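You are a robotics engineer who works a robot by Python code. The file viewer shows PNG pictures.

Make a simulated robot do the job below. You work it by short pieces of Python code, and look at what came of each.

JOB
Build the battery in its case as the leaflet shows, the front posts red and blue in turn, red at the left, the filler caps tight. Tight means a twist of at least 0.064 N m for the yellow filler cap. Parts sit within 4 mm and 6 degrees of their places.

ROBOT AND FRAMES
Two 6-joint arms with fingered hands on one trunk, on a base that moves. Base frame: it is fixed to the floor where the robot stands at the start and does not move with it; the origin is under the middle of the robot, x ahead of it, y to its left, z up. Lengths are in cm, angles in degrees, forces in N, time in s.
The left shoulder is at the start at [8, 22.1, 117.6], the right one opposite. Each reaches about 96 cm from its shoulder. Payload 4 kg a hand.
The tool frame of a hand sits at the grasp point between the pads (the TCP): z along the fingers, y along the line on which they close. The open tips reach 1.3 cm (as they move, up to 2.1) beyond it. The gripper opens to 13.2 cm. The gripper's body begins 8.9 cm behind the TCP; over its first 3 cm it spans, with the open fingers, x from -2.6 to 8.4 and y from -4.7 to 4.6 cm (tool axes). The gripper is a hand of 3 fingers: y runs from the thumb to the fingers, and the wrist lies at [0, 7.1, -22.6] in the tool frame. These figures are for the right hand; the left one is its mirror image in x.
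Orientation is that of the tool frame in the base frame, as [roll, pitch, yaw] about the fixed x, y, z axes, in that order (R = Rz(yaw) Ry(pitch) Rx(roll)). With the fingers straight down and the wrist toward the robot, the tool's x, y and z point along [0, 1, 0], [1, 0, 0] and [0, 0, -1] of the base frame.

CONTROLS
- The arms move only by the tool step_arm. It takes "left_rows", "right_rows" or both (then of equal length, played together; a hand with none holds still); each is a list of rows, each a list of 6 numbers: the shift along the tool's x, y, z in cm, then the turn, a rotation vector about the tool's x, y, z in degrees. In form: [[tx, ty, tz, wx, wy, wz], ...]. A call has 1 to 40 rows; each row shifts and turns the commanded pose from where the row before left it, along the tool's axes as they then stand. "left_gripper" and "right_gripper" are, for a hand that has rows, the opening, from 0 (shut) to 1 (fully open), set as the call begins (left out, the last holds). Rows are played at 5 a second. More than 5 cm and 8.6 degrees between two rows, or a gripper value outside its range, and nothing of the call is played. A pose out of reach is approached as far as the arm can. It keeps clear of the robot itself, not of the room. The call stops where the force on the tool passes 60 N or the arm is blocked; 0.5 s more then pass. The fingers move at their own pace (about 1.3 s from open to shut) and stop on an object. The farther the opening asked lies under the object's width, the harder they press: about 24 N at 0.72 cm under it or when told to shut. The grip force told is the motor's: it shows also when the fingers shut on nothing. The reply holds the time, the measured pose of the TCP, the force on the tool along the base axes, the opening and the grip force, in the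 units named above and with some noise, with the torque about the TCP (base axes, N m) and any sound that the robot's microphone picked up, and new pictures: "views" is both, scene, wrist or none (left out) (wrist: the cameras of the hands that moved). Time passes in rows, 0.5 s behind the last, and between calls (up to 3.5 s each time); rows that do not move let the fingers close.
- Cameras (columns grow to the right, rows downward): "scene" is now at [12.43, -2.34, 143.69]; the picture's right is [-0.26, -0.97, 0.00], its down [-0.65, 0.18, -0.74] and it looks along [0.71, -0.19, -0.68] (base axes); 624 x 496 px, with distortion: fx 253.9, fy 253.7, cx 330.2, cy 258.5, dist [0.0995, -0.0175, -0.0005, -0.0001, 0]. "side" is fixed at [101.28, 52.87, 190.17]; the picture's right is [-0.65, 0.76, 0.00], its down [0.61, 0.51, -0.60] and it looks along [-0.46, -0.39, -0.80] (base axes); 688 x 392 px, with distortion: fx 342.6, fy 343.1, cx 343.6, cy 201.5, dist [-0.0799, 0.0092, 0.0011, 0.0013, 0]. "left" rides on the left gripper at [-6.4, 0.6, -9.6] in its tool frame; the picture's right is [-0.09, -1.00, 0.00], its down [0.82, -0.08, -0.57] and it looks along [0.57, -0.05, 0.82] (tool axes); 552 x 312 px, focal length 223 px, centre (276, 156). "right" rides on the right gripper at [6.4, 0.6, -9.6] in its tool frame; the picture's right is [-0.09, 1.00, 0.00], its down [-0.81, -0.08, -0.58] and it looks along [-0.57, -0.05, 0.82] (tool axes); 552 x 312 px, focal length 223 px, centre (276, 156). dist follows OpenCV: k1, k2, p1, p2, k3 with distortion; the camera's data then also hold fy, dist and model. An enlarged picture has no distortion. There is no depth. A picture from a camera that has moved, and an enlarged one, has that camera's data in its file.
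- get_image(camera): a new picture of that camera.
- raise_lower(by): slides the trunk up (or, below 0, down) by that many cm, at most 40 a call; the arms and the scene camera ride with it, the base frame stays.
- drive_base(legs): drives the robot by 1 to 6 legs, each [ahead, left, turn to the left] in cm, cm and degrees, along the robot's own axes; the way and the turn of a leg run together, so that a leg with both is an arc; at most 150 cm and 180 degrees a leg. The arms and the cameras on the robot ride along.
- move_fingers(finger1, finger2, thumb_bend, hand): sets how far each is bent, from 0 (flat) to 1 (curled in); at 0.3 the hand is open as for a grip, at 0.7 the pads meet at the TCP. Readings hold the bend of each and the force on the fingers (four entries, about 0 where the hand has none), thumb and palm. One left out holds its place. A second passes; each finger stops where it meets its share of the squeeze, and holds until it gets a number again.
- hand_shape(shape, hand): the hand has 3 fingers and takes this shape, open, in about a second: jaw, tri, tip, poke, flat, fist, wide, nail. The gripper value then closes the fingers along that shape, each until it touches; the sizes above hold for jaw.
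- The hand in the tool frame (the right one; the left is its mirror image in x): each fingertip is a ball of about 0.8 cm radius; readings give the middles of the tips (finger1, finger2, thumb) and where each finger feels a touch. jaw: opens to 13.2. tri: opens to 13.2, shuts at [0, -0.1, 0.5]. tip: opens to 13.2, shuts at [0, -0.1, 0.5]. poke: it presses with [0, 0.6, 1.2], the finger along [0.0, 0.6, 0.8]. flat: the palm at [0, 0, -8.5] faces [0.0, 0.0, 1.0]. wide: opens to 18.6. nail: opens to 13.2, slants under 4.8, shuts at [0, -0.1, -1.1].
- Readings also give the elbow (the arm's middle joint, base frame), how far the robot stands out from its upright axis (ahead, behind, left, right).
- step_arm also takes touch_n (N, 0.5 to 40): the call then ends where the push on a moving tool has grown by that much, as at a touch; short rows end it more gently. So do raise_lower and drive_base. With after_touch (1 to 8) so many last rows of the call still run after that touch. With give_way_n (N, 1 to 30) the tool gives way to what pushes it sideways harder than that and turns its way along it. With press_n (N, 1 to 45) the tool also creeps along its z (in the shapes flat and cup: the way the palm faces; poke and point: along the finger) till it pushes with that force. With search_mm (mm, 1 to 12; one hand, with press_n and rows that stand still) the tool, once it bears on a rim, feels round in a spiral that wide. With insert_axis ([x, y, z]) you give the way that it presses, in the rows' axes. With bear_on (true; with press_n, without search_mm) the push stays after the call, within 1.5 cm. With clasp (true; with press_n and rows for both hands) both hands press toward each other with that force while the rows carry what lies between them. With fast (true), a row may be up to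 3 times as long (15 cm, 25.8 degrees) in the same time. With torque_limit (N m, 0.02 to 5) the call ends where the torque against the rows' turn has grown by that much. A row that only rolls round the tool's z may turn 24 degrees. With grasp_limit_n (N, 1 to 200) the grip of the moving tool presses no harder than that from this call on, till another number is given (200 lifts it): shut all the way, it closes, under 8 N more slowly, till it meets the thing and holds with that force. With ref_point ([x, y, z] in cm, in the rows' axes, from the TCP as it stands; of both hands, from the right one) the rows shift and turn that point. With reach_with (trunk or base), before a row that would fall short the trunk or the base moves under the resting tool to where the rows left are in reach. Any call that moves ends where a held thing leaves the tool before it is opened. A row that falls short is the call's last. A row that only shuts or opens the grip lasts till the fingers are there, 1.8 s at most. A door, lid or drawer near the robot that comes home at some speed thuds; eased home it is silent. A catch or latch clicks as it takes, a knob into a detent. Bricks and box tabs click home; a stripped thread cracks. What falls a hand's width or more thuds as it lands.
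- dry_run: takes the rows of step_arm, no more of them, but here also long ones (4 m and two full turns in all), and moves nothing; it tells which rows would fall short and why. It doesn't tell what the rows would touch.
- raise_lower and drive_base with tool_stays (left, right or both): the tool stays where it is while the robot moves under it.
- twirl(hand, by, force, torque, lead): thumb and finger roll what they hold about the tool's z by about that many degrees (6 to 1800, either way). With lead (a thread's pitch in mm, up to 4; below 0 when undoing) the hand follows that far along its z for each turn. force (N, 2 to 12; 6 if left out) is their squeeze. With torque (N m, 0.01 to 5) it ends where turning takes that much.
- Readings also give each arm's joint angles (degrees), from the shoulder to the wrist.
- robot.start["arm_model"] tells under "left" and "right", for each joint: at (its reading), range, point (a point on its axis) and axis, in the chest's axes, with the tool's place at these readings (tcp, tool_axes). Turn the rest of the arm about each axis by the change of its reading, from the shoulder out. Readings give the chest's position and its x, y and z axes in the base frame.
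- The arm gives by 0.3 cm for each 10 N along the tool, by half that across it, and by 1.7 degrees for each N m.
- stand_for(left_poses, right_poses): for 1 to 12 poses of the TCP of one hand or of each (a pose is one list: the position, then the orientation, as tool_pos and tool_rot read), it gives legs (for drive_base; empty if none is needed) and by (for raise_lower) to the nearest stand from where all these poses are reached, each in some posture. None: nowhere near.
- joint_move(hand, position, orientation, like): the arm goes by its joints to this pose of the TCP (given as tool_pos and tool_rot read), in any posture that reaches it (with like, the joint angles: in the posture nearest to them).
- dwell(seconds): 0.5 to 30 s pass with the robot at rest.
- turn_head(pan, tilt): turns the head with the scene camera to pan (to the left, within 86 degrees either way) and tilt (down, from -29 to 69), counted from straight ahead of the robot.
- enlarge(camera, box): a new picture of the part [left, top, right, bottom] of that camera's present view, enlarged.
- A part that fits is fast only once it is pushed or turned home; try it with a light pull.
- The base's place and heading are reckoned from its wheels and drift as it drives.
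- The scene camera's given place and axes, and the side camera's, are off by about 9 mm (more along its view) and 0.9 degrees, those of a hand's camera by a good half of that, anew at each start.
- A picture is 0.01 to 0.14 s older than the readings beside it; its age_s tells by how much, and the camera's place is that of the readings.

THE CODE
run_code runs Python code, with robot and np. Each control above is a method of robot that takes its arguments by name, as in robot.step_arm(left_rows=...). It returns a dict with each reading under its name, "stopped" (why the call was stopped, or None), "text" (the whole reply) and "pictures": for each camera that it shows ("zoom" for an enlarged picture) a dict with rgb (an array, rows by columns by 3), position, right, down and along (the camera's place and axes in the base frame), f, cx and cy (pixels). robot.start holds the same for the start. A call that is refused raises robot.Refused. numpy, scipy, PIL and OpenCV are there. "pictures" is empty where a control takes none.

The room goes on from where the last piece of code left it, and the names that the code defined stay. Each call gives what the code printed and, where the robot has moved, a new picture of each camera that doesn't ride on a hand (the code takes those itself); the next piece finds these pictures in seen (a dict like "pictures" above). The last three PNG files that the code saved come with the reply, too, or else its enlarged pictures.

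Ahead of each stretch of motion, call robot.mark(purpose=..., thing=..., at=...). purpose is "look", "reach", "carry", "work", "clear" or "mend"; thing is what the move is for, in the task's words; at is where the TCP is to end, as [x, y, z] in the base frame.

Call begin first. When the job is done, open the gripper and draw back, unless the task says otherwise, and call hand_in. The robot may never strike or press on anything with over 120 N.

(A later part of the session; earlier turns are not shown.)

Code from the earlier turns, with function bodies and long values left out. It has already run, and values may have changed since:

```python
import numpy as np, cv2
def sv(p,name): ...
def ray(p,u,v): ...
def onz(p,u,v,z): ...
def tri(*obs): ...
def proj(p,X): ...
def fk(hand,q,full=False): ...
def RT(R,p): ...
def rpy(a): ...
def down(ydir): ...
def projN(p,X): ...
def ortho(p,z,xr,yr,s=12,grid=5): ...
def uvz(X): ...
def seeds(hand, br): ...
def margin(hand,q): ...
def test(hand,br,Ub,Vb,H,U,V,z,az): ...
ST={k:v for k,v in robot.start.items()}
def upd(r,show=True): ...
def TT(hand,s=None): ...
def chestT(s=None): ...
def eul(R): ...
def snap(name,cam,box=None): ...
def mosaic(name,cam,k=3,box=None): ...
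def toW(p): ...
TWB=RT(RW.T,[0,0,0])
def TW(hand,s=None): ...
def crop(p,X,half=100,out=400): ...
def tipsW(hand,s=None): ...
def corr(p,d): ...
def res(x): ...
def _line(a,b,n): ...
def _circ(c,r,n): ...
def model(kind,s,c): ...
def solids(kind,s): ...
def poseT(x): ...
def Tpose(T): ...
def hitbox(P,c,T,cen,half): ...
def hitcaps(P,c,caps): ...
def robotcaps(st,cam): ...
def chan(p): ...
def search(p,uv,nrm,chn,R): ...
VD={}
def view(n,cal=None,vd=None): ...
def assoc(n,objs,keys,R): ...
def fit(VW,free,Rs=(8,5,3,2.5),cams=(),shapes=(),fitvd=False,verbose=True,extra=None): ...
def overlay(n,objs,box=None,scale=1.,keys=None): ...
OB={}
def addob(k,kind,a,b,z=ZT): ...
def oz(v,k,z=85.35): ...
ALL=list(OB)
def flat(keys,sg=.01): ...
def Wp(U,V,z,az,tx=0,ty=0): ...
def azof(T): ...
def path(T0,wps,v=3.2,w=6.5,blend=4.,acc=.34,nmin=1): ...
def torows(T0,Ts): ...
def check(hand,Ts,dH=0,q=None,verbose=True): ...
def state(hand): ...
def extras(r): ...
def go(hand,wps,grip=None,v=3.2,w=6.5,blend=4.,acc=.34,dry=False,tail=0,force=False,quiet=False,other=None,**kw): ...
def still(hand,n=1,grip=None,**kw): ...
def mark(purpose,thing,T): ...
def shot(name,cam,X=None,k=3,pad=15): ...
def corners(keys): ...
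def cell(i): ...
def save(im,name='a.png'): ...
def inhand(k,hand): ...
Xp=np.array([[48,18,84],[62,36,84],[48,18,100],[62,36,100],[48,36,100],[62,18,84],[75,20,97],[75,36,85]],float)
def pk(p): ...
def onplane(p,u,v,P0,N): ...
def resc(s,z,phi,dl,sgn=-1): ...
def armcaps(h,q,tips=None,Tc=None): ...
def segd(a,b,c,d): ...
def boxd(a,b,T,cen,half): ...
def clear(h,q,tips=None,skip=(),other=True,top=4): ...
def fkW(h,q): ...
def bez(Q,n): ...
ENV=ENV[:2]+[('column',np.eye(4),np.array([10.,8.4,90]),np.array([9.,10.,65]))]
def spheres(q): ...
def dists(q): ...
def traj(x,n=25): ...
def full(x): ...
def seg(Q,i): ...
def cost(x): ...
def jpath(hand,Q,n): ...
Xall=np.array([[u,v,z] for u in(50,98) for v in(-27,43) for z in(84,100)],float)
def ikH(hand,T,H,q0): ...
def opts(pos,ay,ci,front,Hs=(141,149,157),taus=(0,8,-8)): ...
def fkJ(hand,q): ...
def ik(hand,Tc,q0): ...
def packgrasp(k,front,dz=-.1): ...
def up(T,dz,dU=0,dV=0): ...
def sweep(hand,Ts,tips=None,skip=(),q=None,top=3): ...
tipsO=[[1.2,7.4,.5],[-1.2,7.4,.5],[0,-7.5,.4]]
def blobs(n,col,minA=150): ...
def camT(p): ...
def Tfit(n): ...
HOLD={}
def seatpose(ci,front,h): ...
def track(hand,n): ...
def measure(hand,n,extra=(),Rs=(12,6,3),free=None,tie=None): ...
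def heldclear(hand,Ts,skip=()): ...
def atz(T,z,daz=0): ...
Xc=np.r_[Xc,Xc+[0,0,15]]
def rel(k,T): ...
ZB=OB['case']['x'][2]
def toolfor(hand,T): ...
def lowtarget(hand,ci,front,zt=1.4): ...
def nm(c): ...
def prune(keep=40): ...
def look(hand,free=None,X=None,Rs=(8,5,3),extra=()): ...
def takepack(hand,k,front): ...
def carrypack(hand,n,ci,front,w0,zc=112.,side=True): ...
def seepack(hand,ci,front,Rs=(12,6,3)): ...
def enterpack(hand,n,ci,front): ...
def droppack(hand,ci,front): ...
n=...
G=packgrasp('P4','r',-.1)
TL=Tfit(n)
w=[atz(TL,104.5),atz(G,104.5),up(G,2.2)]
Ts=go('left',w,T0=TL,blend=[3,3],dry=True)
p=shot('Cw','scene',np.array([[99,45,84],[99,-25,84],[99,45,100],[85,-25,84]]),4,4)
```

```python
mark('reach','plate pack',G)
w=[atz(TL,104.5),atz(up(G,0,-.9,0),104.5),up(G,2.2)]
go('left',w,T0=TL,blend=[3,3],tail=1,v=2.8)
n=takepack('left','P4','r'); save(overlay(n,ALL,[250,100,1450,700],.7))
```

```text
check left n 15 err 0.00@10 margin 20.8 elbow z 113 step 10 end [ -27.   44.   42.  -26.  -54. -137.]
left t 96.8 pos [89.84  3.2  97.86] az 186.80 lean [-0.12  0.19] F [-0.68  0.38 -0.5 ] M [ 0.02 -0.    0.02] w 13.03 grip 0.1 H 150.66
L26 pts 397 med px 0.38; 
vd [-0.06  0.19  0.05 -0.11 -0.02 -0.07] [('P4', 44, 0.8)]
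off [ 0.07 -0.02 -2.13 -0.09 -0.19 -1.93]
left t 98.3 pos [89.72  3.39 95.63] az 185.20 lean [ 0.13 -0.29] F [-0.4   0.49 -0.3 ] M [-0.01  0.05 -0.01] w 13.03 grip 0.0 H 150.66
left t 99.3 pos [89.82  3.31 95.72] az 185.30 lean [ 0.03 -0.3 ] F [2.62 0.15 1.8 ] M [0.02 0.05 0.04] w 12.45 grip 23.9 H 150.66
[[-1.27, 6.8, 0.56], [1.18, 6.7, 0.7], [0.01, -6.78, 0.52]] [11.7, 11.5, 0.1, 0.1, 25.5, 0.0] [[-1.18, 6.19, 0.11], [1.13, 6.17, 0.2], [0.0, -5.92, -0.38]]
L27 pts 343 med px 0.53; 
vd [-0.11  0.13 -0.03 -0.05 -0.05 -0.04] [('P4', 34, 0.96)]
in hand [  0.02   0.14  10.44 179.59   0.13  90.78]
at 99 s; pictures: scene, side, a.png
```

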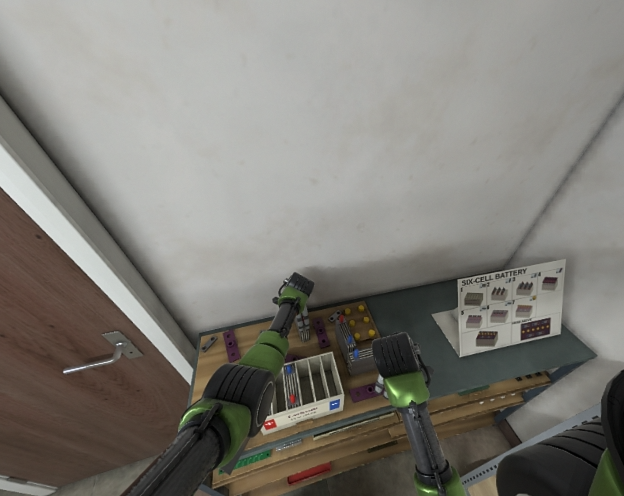

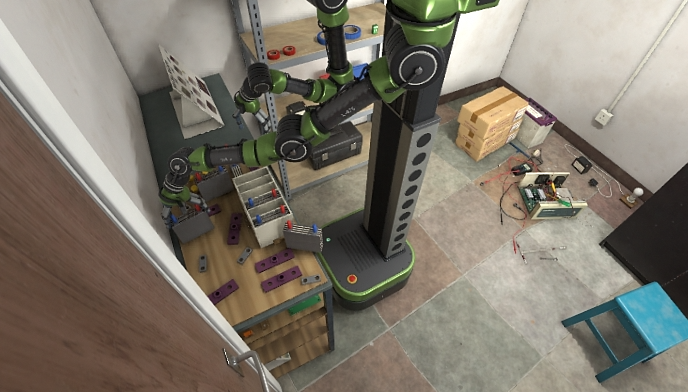

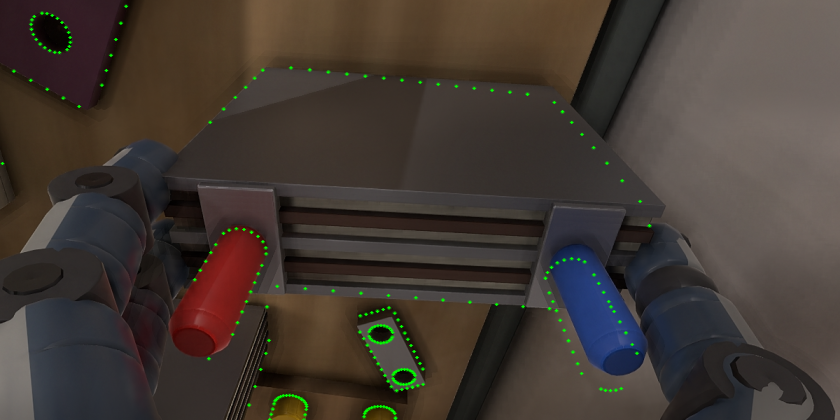

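```python
OB['P4']['x']=np.array([89.62,3.37,ZB,0,0,-173.05]); VD[n]=np.zeros(6)
s=nm('S'); shot(s,'side',corners(['P4','P5','C5','L3']),6,4)
fit({n:ALL,s:ALL},{},Rs=(20,12,6),fitvd=True); sd,stat=fit({n:ALL,s:ALL},{'P4':[0,1,5]},Rs=(8,5,3),fitvd=True); print(OB['P4']['x'],VD[n],stat[(n,'P4')])
HOLD['left']=('P4',np.linalg.inv(Tfit(n))@poseT(OB['P4']['x'])); print(Tpose(HOLD['left'][1]))
print('tips on pack',[(np.linalg.inv(HOLD['left'][1])@np.r_[t,1])[:3] for t in ST['left_fingertips']])
save(overlay(n,ALL,[250,100,1450,700],.7))
```

```text
L27 pts 422 med px 0.35; S28 pts 905 med px 0.23; 
L27 pts 424 med px 0.33; S28 pts 897 med px 0.19; 
[  89.6     3.36   85.25    0.      0.   -172.95] [-0.12  0.16 -0.07  0.02 -0.04 -0.08] (91, np.float64(0.30296504897268023))
[ -0.2    0.11  10.49 179.65   0.09  88.26]
tips on pack [array([ 6.67, -1.33,  9.91]), array([6.64, 1.12, 9.78]), array([-6.87,  0.36,  9.98])]
at 99 s; pictures: a.png
```

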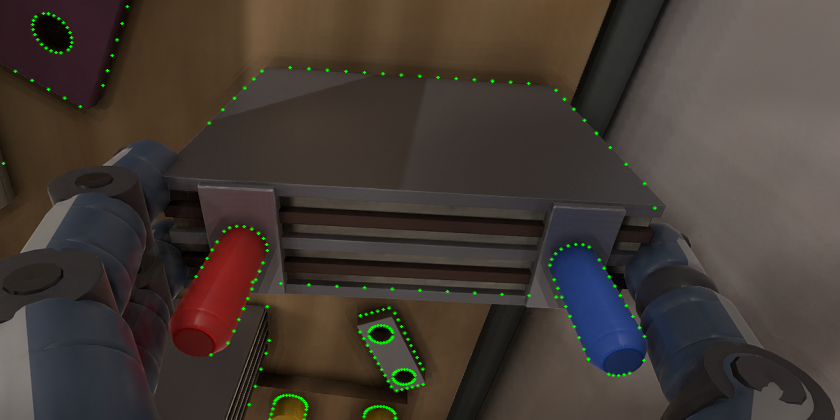

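```python
def look(hand,free=None,X=None,Rs=(8,5,3),extra=(),R0=(18,10,5)):
    n=nm(hand[0].upper()); shot(n,hand,X); V={m:ALL for m in (n,)+tuple(extra)}
    fit(V,{},Rs=R0,fitvd=True,verbose=False); sd,stat=fit(V,free or {},Rs=Rs,fitvd=True)
    print('vd',VD[n],[(k,stat[(n,k)][0],round(float(stat[(n,k)][1]),2)) for k in (free or {}) if (n,k) in stat]); prune(); return n
def measure(hand,n,extra=(),Rs=(14,8,5,3),free=None,tie=None):
    k=HOLD[hand][0]; VD[n]=np.zeros(6); track(hand,n); V={m:ALL for m in (n,)+tuple(extra)}
    fit(V,{k:[0,1,2,3,4,5]},Rs=(14,8),fitvd=True,verbose=False); track(hand,n)
    f={k:[0,1,2,3,4,5]}; f.update(free or {})
    sd,stat=fit(V,f,Rs=Rs,fitvd=True,extra=tie); G=np.linalg.inv(Tfit(n))@poseT(OB[k]['x']); print('slip',Tpose(np.linalg.inv(HOLD[hand][1])@G),[(m,stat[(m,k)][0],round(float(stat[(m,k)][1]),2)) for m in V if (m,k) in stat],'vd',VD[n]); HOLD[hand]=(k,G); return sd
TL=Tfit(n)
n=carrypack('left',n,5,'r',[atz(up(TL,0,-.5,0),103),atz(up(TL,0,-3,0),112,-1)])
save(overlay(n,ALL,[250,50,1450,700],.7))
```

```text
check left n 16 err 0.00@3 margin 19.3 elbow z 115 step 7 end [ -43.   12.  113.  -25.  -92. -147.]
  held [(0.7, 'case', 15), (3.0, 'C5', 0), (5.1, 'P3', 15), (5.5, 'C4', 0)]
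  clear [(1.6, 'f2', 'wall', 0), (4.6, 'wrist', 'o_wrist', 15), (5.1, 'wrist', 'o_fore', 15)]
left t 103.2 pos [ 64.39   1.73 108.61] az 177.80 lean [-0.2  -0.09] F [ 0.55 -0.32 -9.5 ] M [0.02 0.01 0.  ] w 12.37 grip 23.8 H 150.66
[12.6, 11.7, 0.0, 0.2, 23.7, 0.0]
L29 pts 561 med px 0.17; S30 pts 762 med px 0.30; 
slip [ 0.03  0.18 -0.13  0.88 -0.23 -0.19] [('L29', 96, 0.42), ('S30', 70, 0.31)] vd [-0.03  0.1   0.05 -0.11 -0.02  0.02]
case [64.36  7.81 85.25  0.    0.   -0.35] to cell [ 0.19  0.15  0.55  0.66 -0.48 -0.27]
at 103 s; pictures: scene, side, a.png
```

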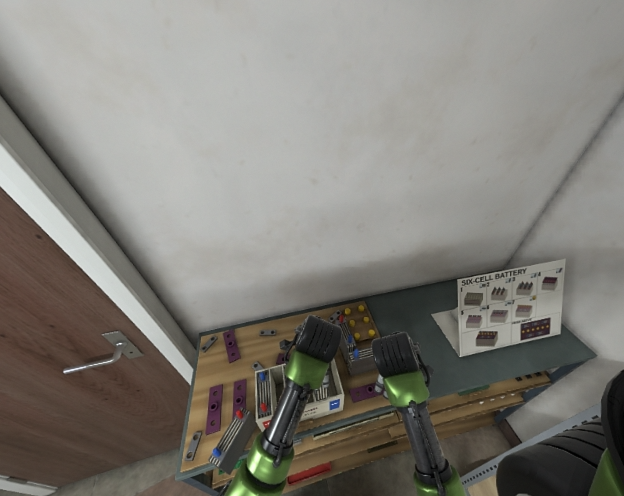

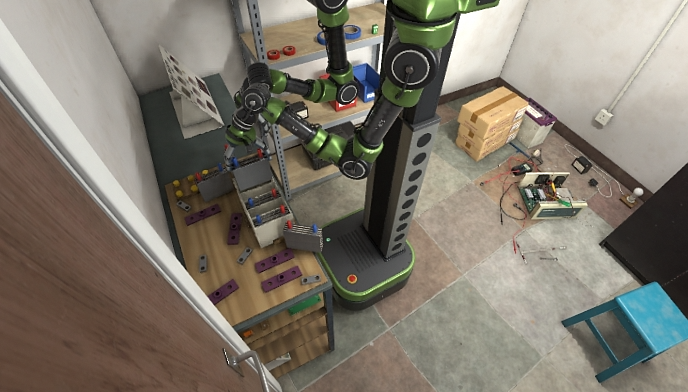

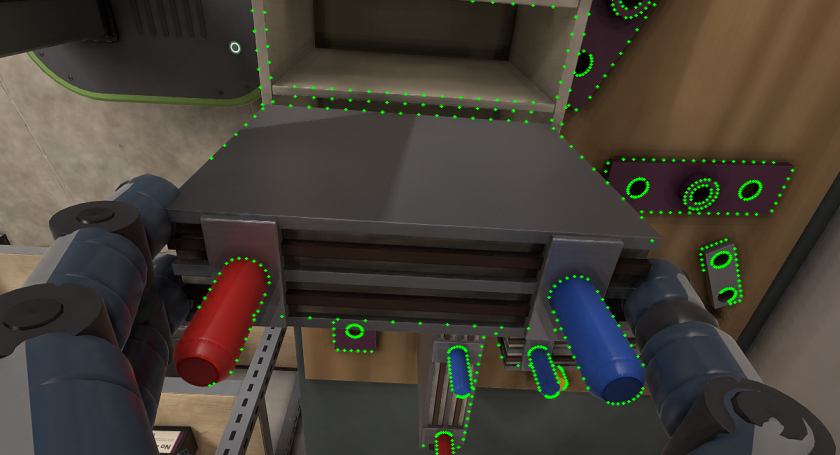

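```python
sweep('left',path(Tfit(n),[lowtarget('left',5,'r',1.42)],v=2),skip=('P4',),top=4)
if enterpack('left',n,5,'r'): n=droppack('left',5,'r')
else: n=seepack('left',5,'r')
save(overlay(n,ALL,[250,50,1450,700],.7))
```

```text
clear [(-0.3, 'f0', 'case', 6), (4.1, 'wrist', 'o_wrist', 2), (4.6, 'wrist', 'o_fore', 2)]
left t 108.2 pos [64.51  1.97 98.78] az 177.90 lean [0.33 0.79] F [-0.07 -2.06 -8.7 ] M [-0.05  0.    0.04] w 12.2 grip 23.9 H 150.66
left t 109.1 pos [64.54  1.98 98.83] az 177.90 lean [0.33 0.79] F [-0.5   1.31 -0.1 ] M [0.02 0.03 0.03] w 13.17 grip 0.0 H 150.76
L31 pts 372 med px 0.36; 
vd [ 0.04  0.   -0.06 -0.28 -0.14  0.08] [('P4', 35, 0.5)]
to cell [ -0.09   0.04 -11.67   0.     0.    -0.39]
at 109 s; pictures: scene, side, a.png
```

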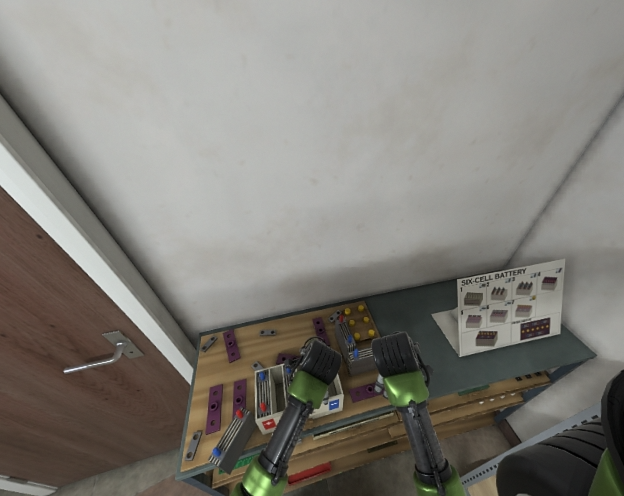

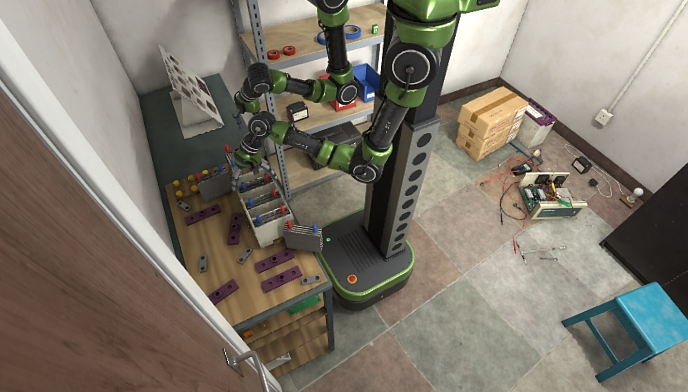

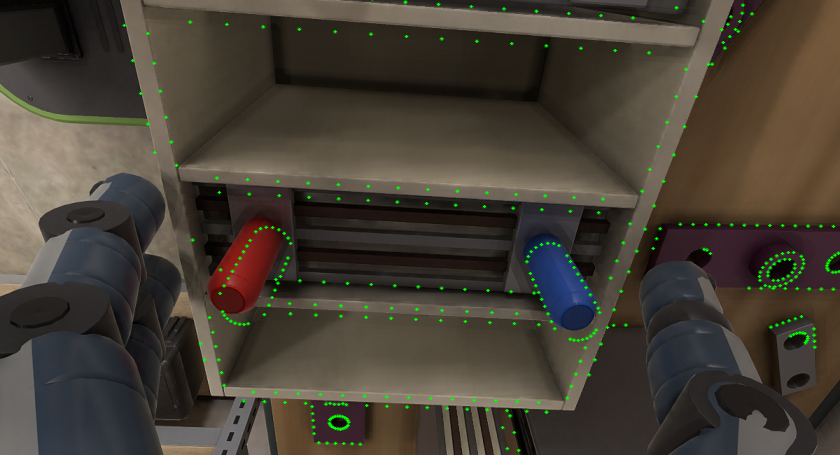

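```python
s=nm('S'); c=nm('C'); shot(s,'side',Xall,6,2); shot(c,'scene',Xall,5,4)
OB['P4']['x']=Tpose(seatpose(5,'r',-11.63))
sd,stat=fit({s:ALL,c:ALL},{'case':[0,1,5],'P2':[0,1,5],'P3':[0,1,5],'P4':[0,1,5]},Rs=(6,4,3),fitvd=True); print(OB['case']['x'],VD[s],VD[c])
for R0 in((6,4,3),(10,6,3)):
    VD[n]=np.zeros(6); sd,stat=fit({n:ALL},{},Rs=R0,fitvd=True); print(VD[n])
for k,ci in(('P2',1),('P3',3),('P4',5)): print(k,rel(k,seatpose(ci,'r',0)))
save(overlay(n,ALL,[250,50,1450,700],.7))
```

```text
S32 pts 1764 med px 0.23; C33 pts 1461 med px 0.23; 
[64.35  7.89 85.25  0.    0.   -0.57] [ 0.   -0.03  0.05  0.02 -0.01 -0.03] [ 0.04  0.01 -0.01  0.   -0.01 -0.03]
L31 pts 471 med px 0.20; 
[-0.    0.11  0.02 -0.16 -0.02 -0.03]
L31 pts 492 med px 0.23; 
[-0.01  0.14  0.02 -0.11 -0.01 -0.05]
P2 [  0.07   0.05 -11.64   0.     0.     0.02]
P3 [  0.05  -0.07 -11.63   0.     0.     0.03]
P4 [  0.09  -0.08 -11.63   0.     0.    -0.1 ]
at 109 s; pictures: a.png
```

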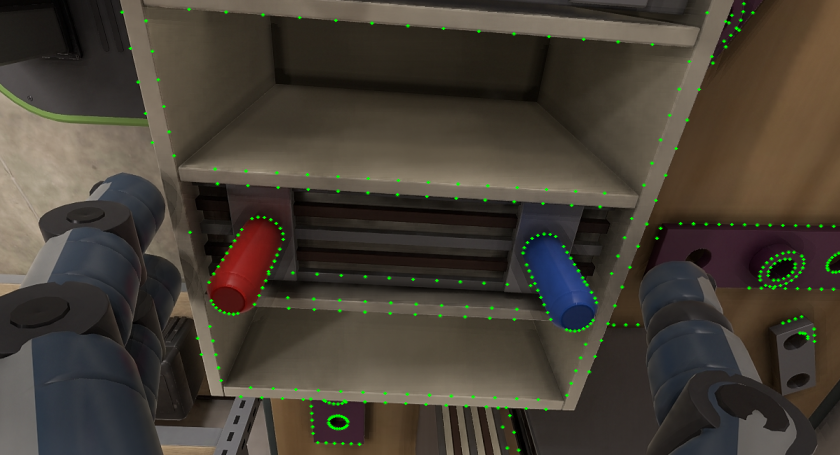

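```python
def score(V,keys=None):
    s=0
    for m,objs in V.items():
        for k,a in assoc(m,objs,keys or objs,3).items(): s+=(a['w']*(np.abs(a['d'])<1.)).sum()
    return s
def snapshot(V): return {k:OB[k]['x'].copy() for k in OB},{m:VD.get(m,np.zeros(6)).copy() for m in V}
def restore(sn):
    for k,x in sn[0].items(): OB[k]['x']=x.copy()
    for m,x in sn[1].items(): VD[m]=x.copy()
def bestfit(V,free,starts=None,tie=None,pre=None):
    s0=snapshot(V); best=None
    for Ra,Rb in starts or (((6,4),(6,4,3)),((11,6),(10,5,3)),((18,10,5),(16,10,5,3))):
        restore(s0); fit(V,pre(0) if pre else {},Rs=Ra,fitvd=True,verbose=False)
        if pre: pre(1)
        sd,stat=fit(V,free,Rs=Rb,fitvd=True,verbose=False,extra=tie); sc=score(V)
        if best is None or sc>best[0]+2: best=(sc,snapshot(V),sd,stat)
    restore(best[1]); n=list(V)[0]
    print(n,'score %d'%best[0],'vd',VD[n],[(m,k,best[3][(m,k)][0],round(float(best[3][(m,k)][1]),2)) for m in V for k in free if (m,k) in best[3]]); return best[2]
def look(hand,free=None,X=None,extra=(),tie=None):
    n=nm(hand[0].upper()); shot(n,hand,X); bestfit({m:ALL for m in (n,)+tuple(extra)},free or {},tie=tie); prune(); return n
def measure(hand,n,extra=(),Rs=None,free=None,tie=None):
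    k=HOLD[hand][0]; VD[n]=np.zeros(6); track(hand,n); V={m:ALL for m in (n,)+tuple(extra)}; f={k:[0,1,2,3,4,5]}; f.update(free or {})
    def pre(i):
        if i: track(hand,n)
        return {k:[0,1,2,3,4,5]}
    sd=bestfit(V,f,tie=tie,pre=pre); G=np.linalg.inv(Tfit(n))@poseT(OB[k]['x']); print('slip',Tpose(np.linalg.inv(HOLD[hand][1])@G)); HOLD[hand]=(k,G); return sd
def droppack(hand,ci,front):
    mark('clear','plate pack',up(TW(hand),5)); still(hand,1,grip=1.); k=HOLD.pop(hand)[0]
    OB[k]['x']=Tpose(seatpose(ci,front,-11.63)); n=look(hand,{k:[0,1,2,5],'case':[0,1,5]}); print('to cell',rel(k,seatpose(ci,front,0))); return n
TL=Tfit(n); wl=[atz(TL,105),Wp(63,28,106.5,208),Wp(61,52,107,250)]
Ts=go('left',wl,T0=TL,dry=True,v=3.8); ql=sweep('left',Ts,top=3)
G=packgrasp('P6','b',-.1); wr=[atz(G,104,8),up(G,2.2)]
Ts=go('right',wr,dry=True); STs=dict(ST); ST['left_joint angles']=ql; sweep('right',Ts,tipsO,top=3)
G1=packgrasp('P1','b',-.1); q,e=ik('right',np.linalg.inv(TWB@chestT())@G1,seeds('right','B+')); print(q,e,clear('right',q,tipsO,top=6)); ST.update(STs)
```

```text
check left n 17 err 0.00@8 margin 17.3 elbow z 113 step 6 end [  24.    2.  122.  -27.  -93. -144.]
  clear [(1.0, 'f1', 'P4', 0), (1.0, 'f1', 'case', 0), (4.1, 'f2', 'P3', 3)]
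  check right n 10 err 0.00@7 margin 6.3 elbow z 113 step 7 end [  -6.    6.  101.  -42. -107.  -96.]
  clear [(1.0, 'f0', 'P6', 9), (3.6, 'f1', 'P5', 7), (5.9, 'f1', 'case', 6)]
[ -60.47   20.43    0.     77.93  -40.45 -102.38  -88.46] 9.957878169194025e-07 [(0.1, 'f0', 'P1'), (0.1, 'f1', 'P1'), (0.2, 'f2', 'P1'), (0.3, 'g2', 'P1'), (0.4, 'wrist', 'o_fore'), (0.4, 'g1', 'P1')]
at 109 s; pictures: none, as the robot has not moved
```

```python
wl=[atz(TL,105),Wp(63,30,106.5,208),Wp(57,64,107,250)]
Ts=go('left',wl,T0=TL,dry=True,v=4); ql=sweep('left',Ts,top=3)
STs=dict(ST); ST['left_joint angles']=ql; print(clear('right',q,tipsO,skip=('P1',),top=4)); ST.update(STs)
mark('reach','plate pack',G)
go('left',wl,T0=TL,v=4,tail=1,other=dict(wps=wr,grip=1.)); state('right')
n=takepack('right','P6','b'); save(overlay(n,ALL,[250,100,1450,700],.7))
```

```text
check left n 19 err 0.00@7 margin 13.2 elbow z 113 step 7 end [  43.    7.  116.  -17.  -86. -158.]
  clear [(1.0, 'f1', 'P4', 0), (1.1, 'f1', 'case', 0), (4.1, 'f2', 'P3', 3)]
[(0.9, 'f2', 'case'), (1.5, 'f2', 'P2'), (2.5, 'g2', 'case'), (3.2, 'f2', 'P2')]
  check left n 19 err 0.00@7 margin 13.2 elbow z 113 step 7 end [  43.    7.  116.  -17.  -86. -158.]
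  check right n 20 err 0.00@16 margin 5.9 elbow z 113 step 4 end [  -6.    6.  101.  -42. -107.  -96.]
left t 114.4 pos [ 57.18  64.1  106.75] az 249.80 lean [ 0.02 -0.22] F [ 0.83 -0.22  0.6 ] M [-0.02 -0.01  0.  ] w 13.09 grip 0.0 H 150.69
right t 114.4 pos [ 68.07 -15.86  97.86] az 89.60 lean [-0.  -0.2] F [ 0.29 -0.21  0.4 ] M [-0.02 -0.02  0.  ] w 13.15 grip 0.1 H 150.69
R34 score 511 vd [-0.19 -0.02 -0.04  0.03  0.06  0.03] [('R34', 'P6', 96, 0.28)]
off [ 0.14 -0.12 -2.16  0.07  0.12  0.24]
right t 116.0 pos [ 68.2  -15.93  95.68] az 90.10 lean [0.4 0.1] F [-0.62  0.51 -0.3 ] M [-0.01  0.01  0.  ] w 13.15 grip 0.1 H 150.69
right t 117.2 pos [ 68.21 -15.96  95.65] az 90.10 lean [0.3 0.3] F [-0.27 -1.82  0.2 ] M [0.17 0.   0.01] w 12.06 grip 24.2 H 150.59
[[1.2, 6.75, 0.64], [-1.19, 6.69, 0.59], [-0.03, -6.71, 0.46]] [12.2, 12.2, 0.0, 0.0, 26.9, 0.1] [[1.22, 6.11, 0.24], [-1.2, 6.1, 0.32], [0.04, -5.96, -0.61]]
R35 score 387 vd [-0.09  0.22 -0.13  0.09 -0.02  0.  ] [('R35', 'P6', 82, 0.43)]
in hand [  0.01   0.04  10.49 179.74   0.43 -89.78]
at 117 s; pictures: scene, side, a.png
```

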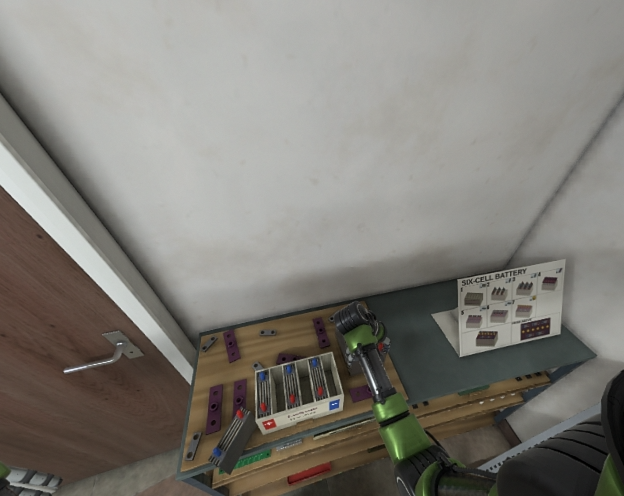

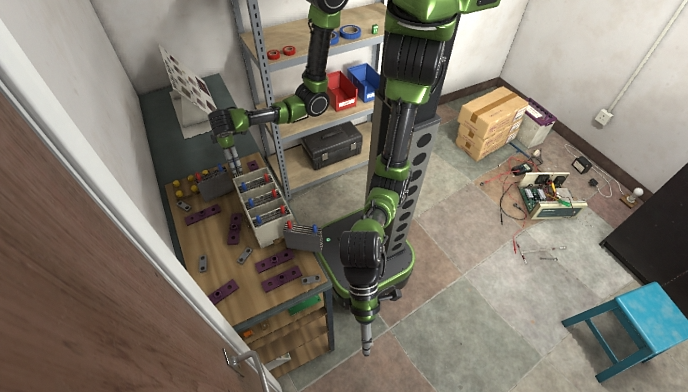

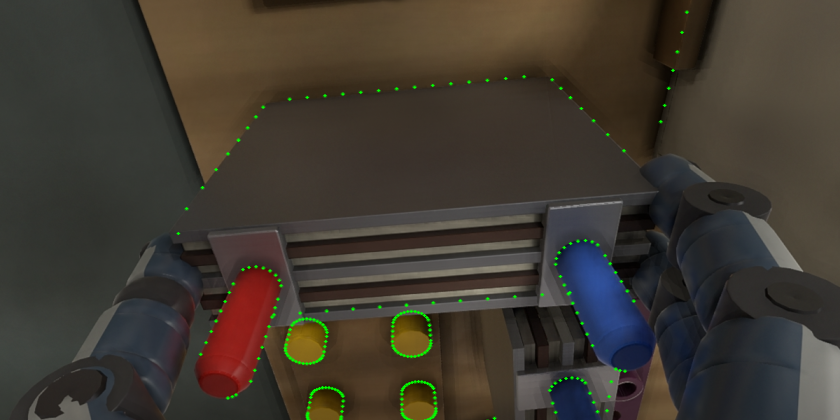

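```python
TR=Tfit(n); w0=[atz(TR,99.5,1),atz(up(TR,0,-.7,0),106,25),atz(up(TR,0,-1.5,1),112,52)]
Th=toolfor('right',seatpose(6,'b',.7)); Ts=go('right',w0+[atz(Th,112),Th],T0=TR,v=3,w=5.5,blend=[3,3,3,2.5],dry=True); heldclear('right',Ts)
n=carrypack('right',n,6,'b',w0)
save(overlay(n,ALL,[250,50,1450,700],.7))
```

```text
check right n 20 err 0.00@2 margin 7.6 elbow z 113 step 6 end [ -20.   -1.  129.  -13.  -90. -164.]
  held [(0.7, 'case', 19), (1.5, 'P5', 0), (1.8, 'P4', 18), (4.0, 'C6', 0)]
  check right n 20 err 0.00@2 margin 7.6 elbow z 113 step 6 end [ -20.   -1.  129.  -13.  -90. -164.]
  held [(0.7, 'case', 19), (1.5, 'P5', 0), (1.8, 'P4', 18), (4.0, 'C6', 0)]
  clear [(1.2, 'f1', 'P5', 0), (3.9, 'f0', 'case', 0), (7.2, 'f1', 'P4', 19)]
right t 122.0 pos [ 64.62  -1.77 108.51] az 179.40 lean [-0.4 -0.1] F [-0.17  1.01 -9.3 ] M [-0.01 -0.05 -0.01] w 12.03 grip 24.0 H 150.75
[13.0, 13.3, 0.0, 0.0, 25.8, 0.0]
R36 score 1451 vd [ 0.1   0.06 -0.    0.04  0.04  0.05] [('R36', 'P6', 97, 0.35), ('R36', 'case', 168, 0.15), ('S37', 'P6', 64, 0.27), ('S37', 'case', 232, 0.12)]
slip [-0.04 -0.04 -0.06 -0.27  0.04 -0.03]
case [64.35  7.89 85.25  0.    0.   -0.59] to cell [ 0.1   0.25  0.5  -0.76  0.09 -0.17]
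at 122 s; pictures: scene, side, a.png
```

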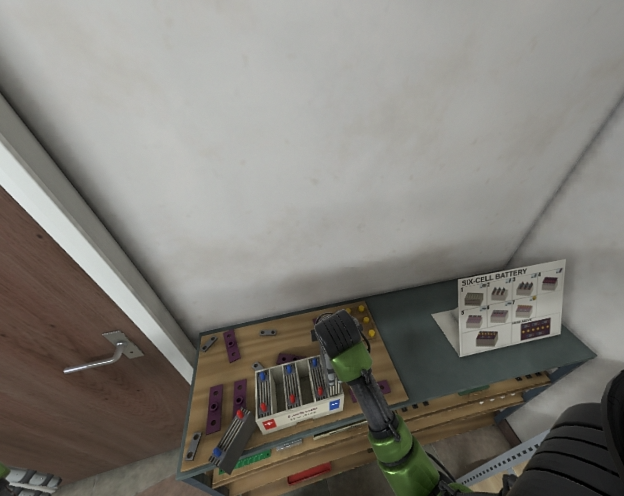

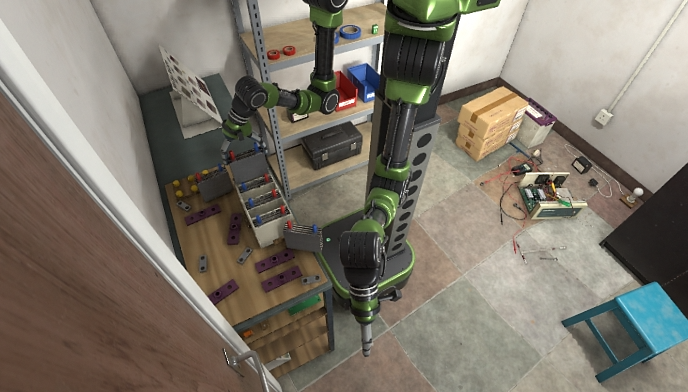

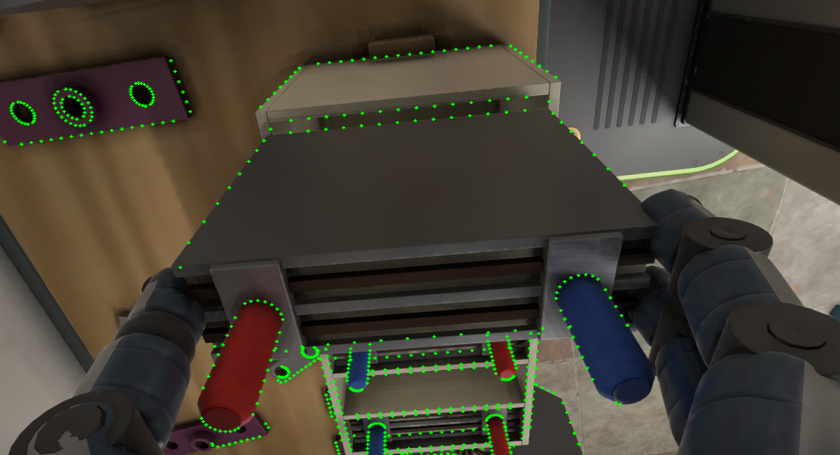

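```python
if enterpack('right',n,6,'b'): n=droppack('right',6,'b')
else: n=seepack('right',6,'b')
print(OB['case']['x']); save(overlay(n,ALL,[250,50,1450,700],.7))
```

```text
right t 127.1 pos [64.28 -2.18 98.78] az 179.80 lean [-0.2  0.3] F [-0.19 -0.07 -8.6 ] M [ 0.01 -0.05  0.  ] w 12.03 grip 23.9 H 150.75
right t 128.2 pos [64.3  -2.15 98.78] az 179.80 lean [-0.2  0.3] F [ 0.29 -0.21 -0.3 ] M [-0.02  0.02  0.01] w 13.17 grip 0.0 H 150.68
R38 score 656 vd [ 0.02  0.05 -0.09 -0.    0.1  -0.02] [('R38', 'P6', 78, 0.46), ('R38', 'case', 285, 0.27)]
to cell [ -0.07  -0.07 -11.64   0.     0.    -0.06]
[64.35  7.87 85.25  0.    0.   -0.69]
at 128 s; pictures: scene, side, a.png
```

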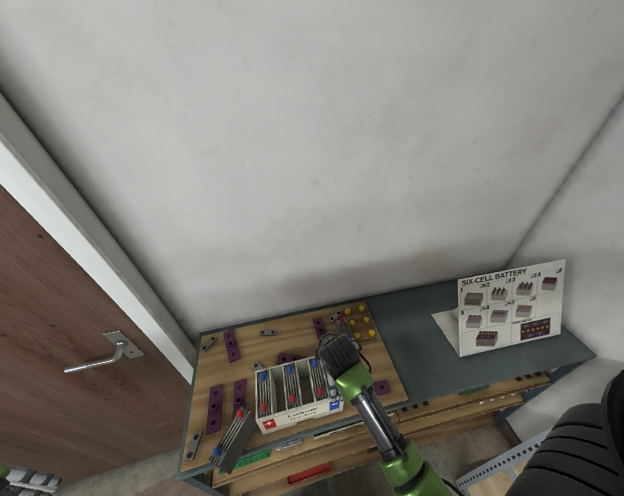

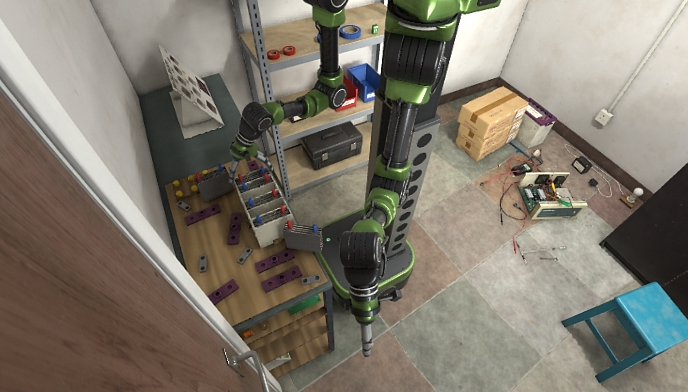

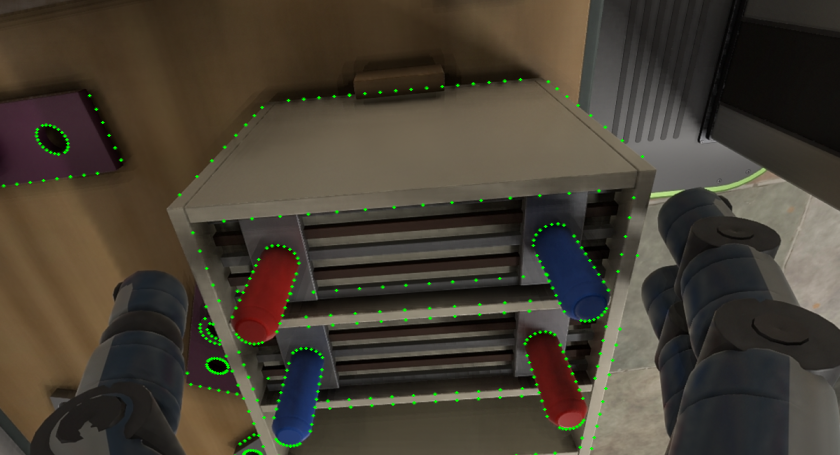

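```python
G=packgrasp('P1','b',-.1); TR=Tfit(n); print(OB['P1']['x'])
w=[atz(TR,104.8),atz(G,104.8,4),up(G,2.4)]
Ts=go('right',w,T0=TR,blend=[3,3],dry=True); sweep('right',Ts,top=5)
mark('reach','plate pack',G); go('right',w,T0=TR,blend=[3,3],tail=1,v=3)
s=nm('S'); shot(s,'side',Xp,6,6); n=look('right',{'P1':[0,1,5]},extra=(s,)); print(OB['P1']['x'],Tpose(np.linalg.inv(packgrasp('P1','b',-.1))@Tfit(n)))
save(overlay(n,ALL,[250,50,1450,700],.7))
```

```text
[ 57.13  26.68  85.26   0.     0.   -38.02]
  check right n 15 err 0.00@3 margin 5.2 elbow z 113 step 7 end [ -60.   20.   82.  -41. -105.  -91.]
  clear [(1.0, 'f2', 'case', 14), (1.1, 'f2', 'P1', 14), (1.2, 'f0', 'P6', 0), (2.5, 'f1', 'P4', 1), (3.0, 'f2', 'P3', 6)]
  check right n 16 err 0.00@3 margin 5.3 elbow z 113 step 7 end [ -60.   20.   82.  -41. -105.  -91.]
right t 132.0 pos [57.3  26.54 97.98] az 141.70 lean [0.34 0.11] F [ 0.88 -1.16 -0.2 ] M [-0.02 -0.02 -0.02] w 13.17 grip 0.0 H 150.60
R40 score 1111 vd [-0.04  0.19 -0.02  0.06  0.15 -0.09] [('R40', 'P1', 105, 0.37), ('S39', 'P1', 86, 0.26)]
[ 57.12  26.66  85.26   0.     0.   -37.8 ] [-0.05 -0.12 -2.5   0.09 -0.16  0.42]
at 132 s; pictures: scene, side, a.png
```

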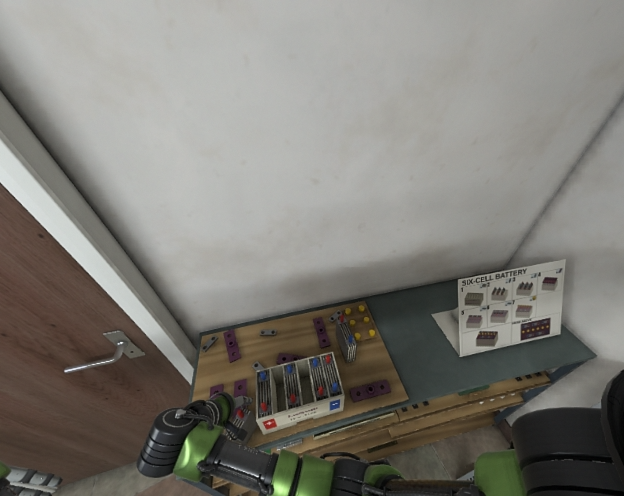

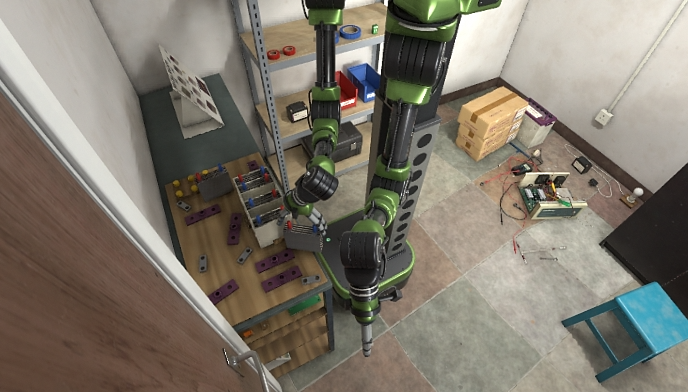

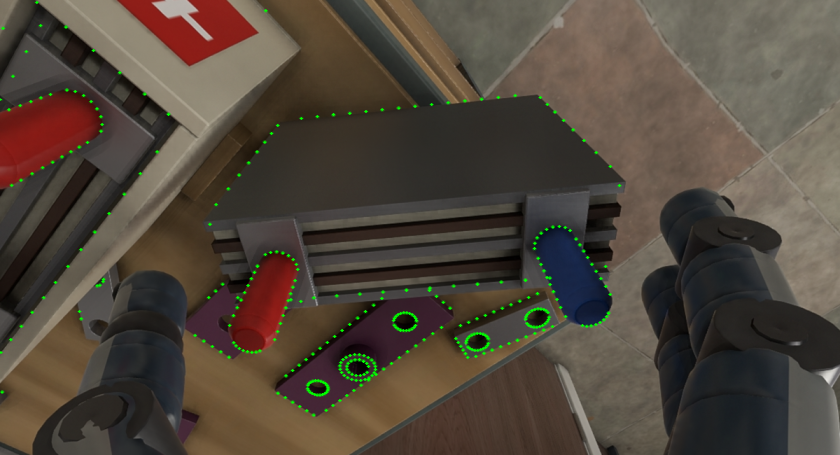

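```python
G=packgrasp('P1','b',-.1)@RT(np.eye(3),[0,-.08,0])
r=go('right',G,T0=Tfit(n),v=1.2,touch_n=3,tail=1,quiet=True)
if not r['stopped']:
    still('right',1,grip=.8); print(ST['right_fingertips'],ST['right_finger forces'],ST.get('right_touch'))
n=look('right',{'P1':[0,1,2,3,4,5]}); HOLD['right']=('P1',np.linalg.inv(Tfit(n))@poseT(OB['P1']['x'])); print('in hand',Tpose(HOLD['right'][1]),OB['P1']['x'])
TR=Tfit(n); w0=[atz(up(TR,0,0,.3),101,2),atz(up(TR,0,.3,.3),107,12),atz(up(TR,0,1.5,-1),112.8,22)]
Th=toolfor('right',seatpose(2,'b',.7)); Ts=go('right',w0+[atz(Th,112.8),Th],T0=TR,v=3,w=5.5,blend=[3,3,3,2.5],dry=True); heldclear('right',Ts); sweep('right',Ts,skip=('P1',))
save(overlay(n,ALL,[250,50,1450,700],.7))
```

```text
right t 133.6 pos [57.22 26.7  95.72] az 142.00 lean [ 0.22 -0.04] F [ 0.31 -0.52  0.  ] M [-0.01  0.02  0.05] w 13.17 grip 0.1 H 150.60
right t 134.8 pos [57.24 26.65 95.7 ] az 142.00 lean [ 0.22 -0.04] F [ 1.26 -1.34  0.1 ] M [ 0.01 -0.01 -0.02] w 12.11 grip 24.3 H 150.60
[[1.12, 6.67, 0.56], [-1.18, 6.72, 0.67], [-0.04, -6.69, 0.56]] [12.0, 12.2, 0.0, 0.0, 25.8, 0.0] [[1.1, 6.19, 0.19], [-1.27, 6.27, 0.21], [-0.02, -5.98, -0.56]]
R41 score 304 vd [-0.04  0.09 -0.03  0.02  0.06 -0.04] [('R41', 'P1', 86, 0.32)]
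in hand [   0.06    0.14   10.46 -179.56    0.1   -90.1 ] [ 57.13  26.73  85.27   0.44  -0.17 -37.69]
  check right n 13 err 0.00@6 margin 6.3 elbow z 115 step 8 end [ -42.   11.  114.  -26.  -93. -146.]
  held [(0.2, 'C1', 0), (0.7, 'case', 12), (1.5, 'P2', 10), (1.7, 'P3', 12)]
  clear [(1.6, 'f2', 'case', 0), (2.2, 'f2', 'P2', 0), (7.2, 'f0', 'P3', 12)]
at 135 s; pictures: scene, side, a.png
```

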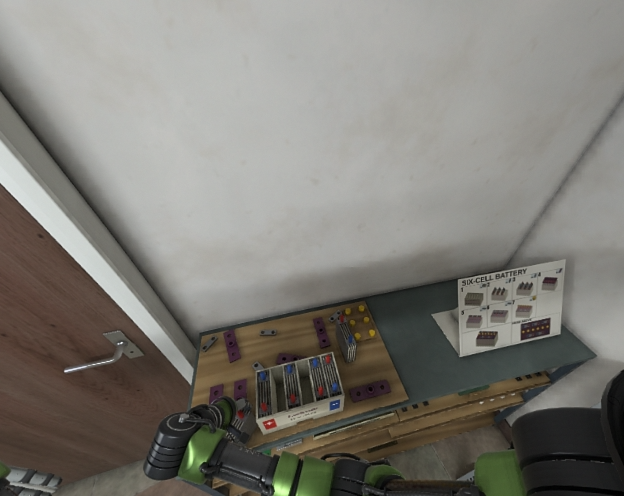

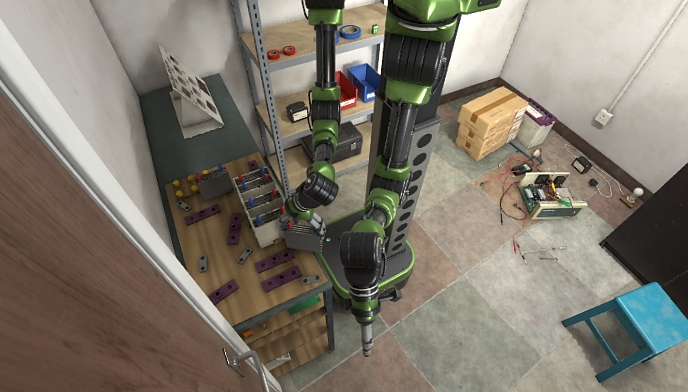

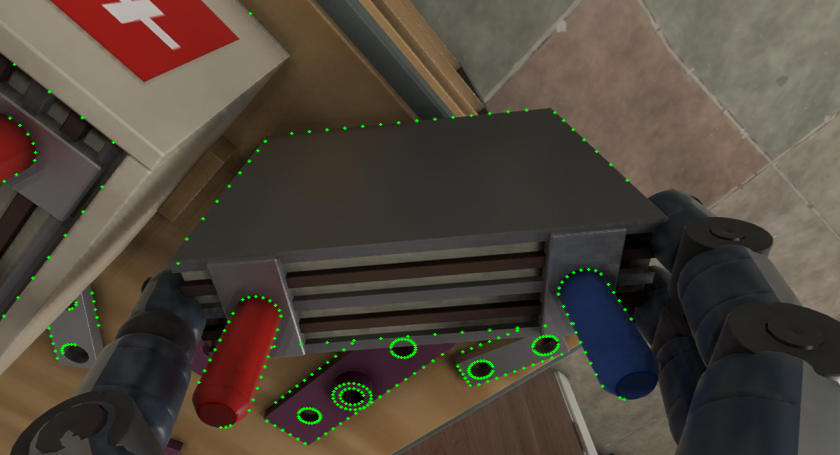

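```python
w0=[atz(up(TR,0,-.6,0),101,0),atz(up(TR,0,.2,.3),107,11),atz(up(TR,0,1.5,-1),113,22)]
n=carrypack('right',n,2,'b',w0,zc=113)
save(overlay(n,ALL,[250,50,1450,700],.7))
```

```text
check right n 14 err 0.00@6 margin 5.8 elbow z 115 step 7 end [ -42.   11.  114.  -26.  -93. -146.]
  held [(0.3, 'C1', 0), (0.7, 'case', 13), (1.6, 'P2', 11), (1.7, 'P3', 13)]
  clear [(1.5, 'f2', 'case', 0), (2.1, 'f2', 'P2', 0), (7.2, 'f0', 'P3', 13)]
right t 138.1 pos [ 64.54  13.9  108.34] az 179.10 lean [-0.31 -0.5 ] F [ 0.8   1.27 -9.3 ] M [-0.02  0.02 -0.01] w 12.07 grip 24.4 H 150.71
[12.7, 12.7, 0.0, 0.0, 24.8, 0.0]
R42 score 853 vd [0.06 0.   0.02 0.   0.06 0.04] [('R42', 'P1', 89, 0.37), ('R42', 'case', 73, 0.28), ('S43', 'P1', 55, 0.27), ('S43', 'case', 102, 0.18)]
slip [-0.01  0.03 -0.04  0.14 -0.04 -0.09]
case [64.33  7.88 85.25  0.    0.   -0.72] to cell [-0.19 -0.03  0.62  0.03  0.28 -0.05]
at 138 s; pictures: scene, side, a.png
```

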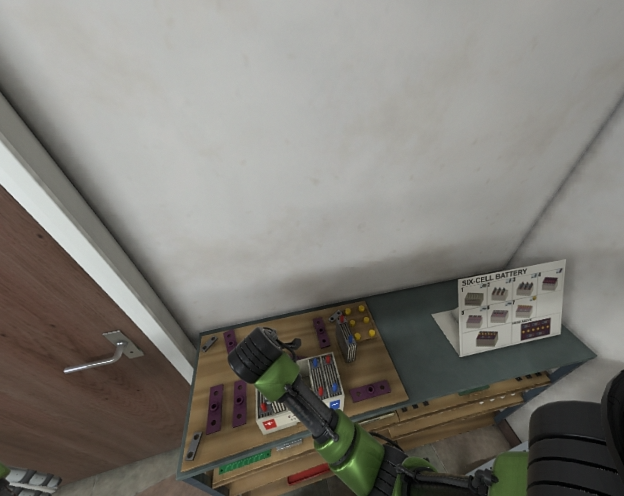

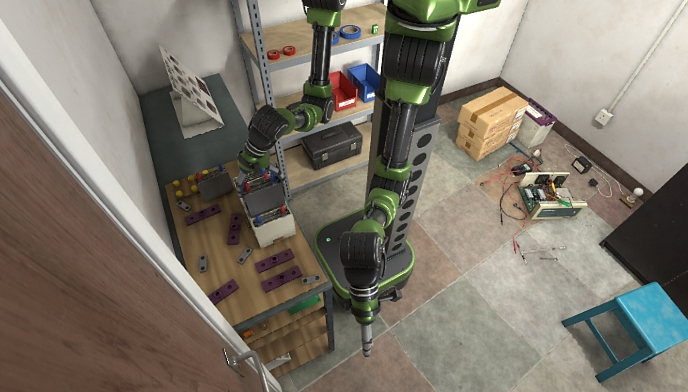

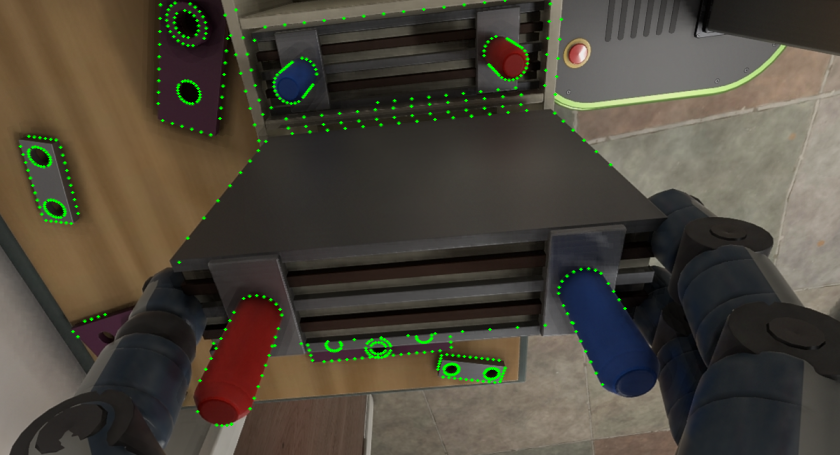

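```python
if enterpack('right',n,2,'b'): n=droppack('right',2,'b')
else: n=seepack('right',2,'b')
print(OB['case']['x']); save(overlay(n,ALL,[250,50,1450,700],.7))
```

```text
right t 143.3 pos [64.71 13.94 98.77] az 179.10 lean [ 0.3 -0.2] F [ 0.54 -0.01 -9.4 ] M [ 0.01 -0.01  0.01] w 12.07 grip 24.2 H 150.71
right t 144.6 pos [64.7  13.91 98.76] az 179.10 lean [ 0.3 -0.2] F [ 0.55 -0.32  0.9 ] M [ 0.   -0.03  0.01] w 13.15 grip 0.1 H 150.66
R44 score 495 vd [ 0.09  0.14  0.08 -0.03 -0.04 -0.12] [('R44', 'P1', 77, 0.45), ('R44', 'case', 128, 0.43)]
to cell [  0.03   0.08 -11.64   0.     0.    -0.27]
[64.32  7.87 85.25  0.    0.   -0.82]
at 145 s; pictures: scene, side, a.png
```

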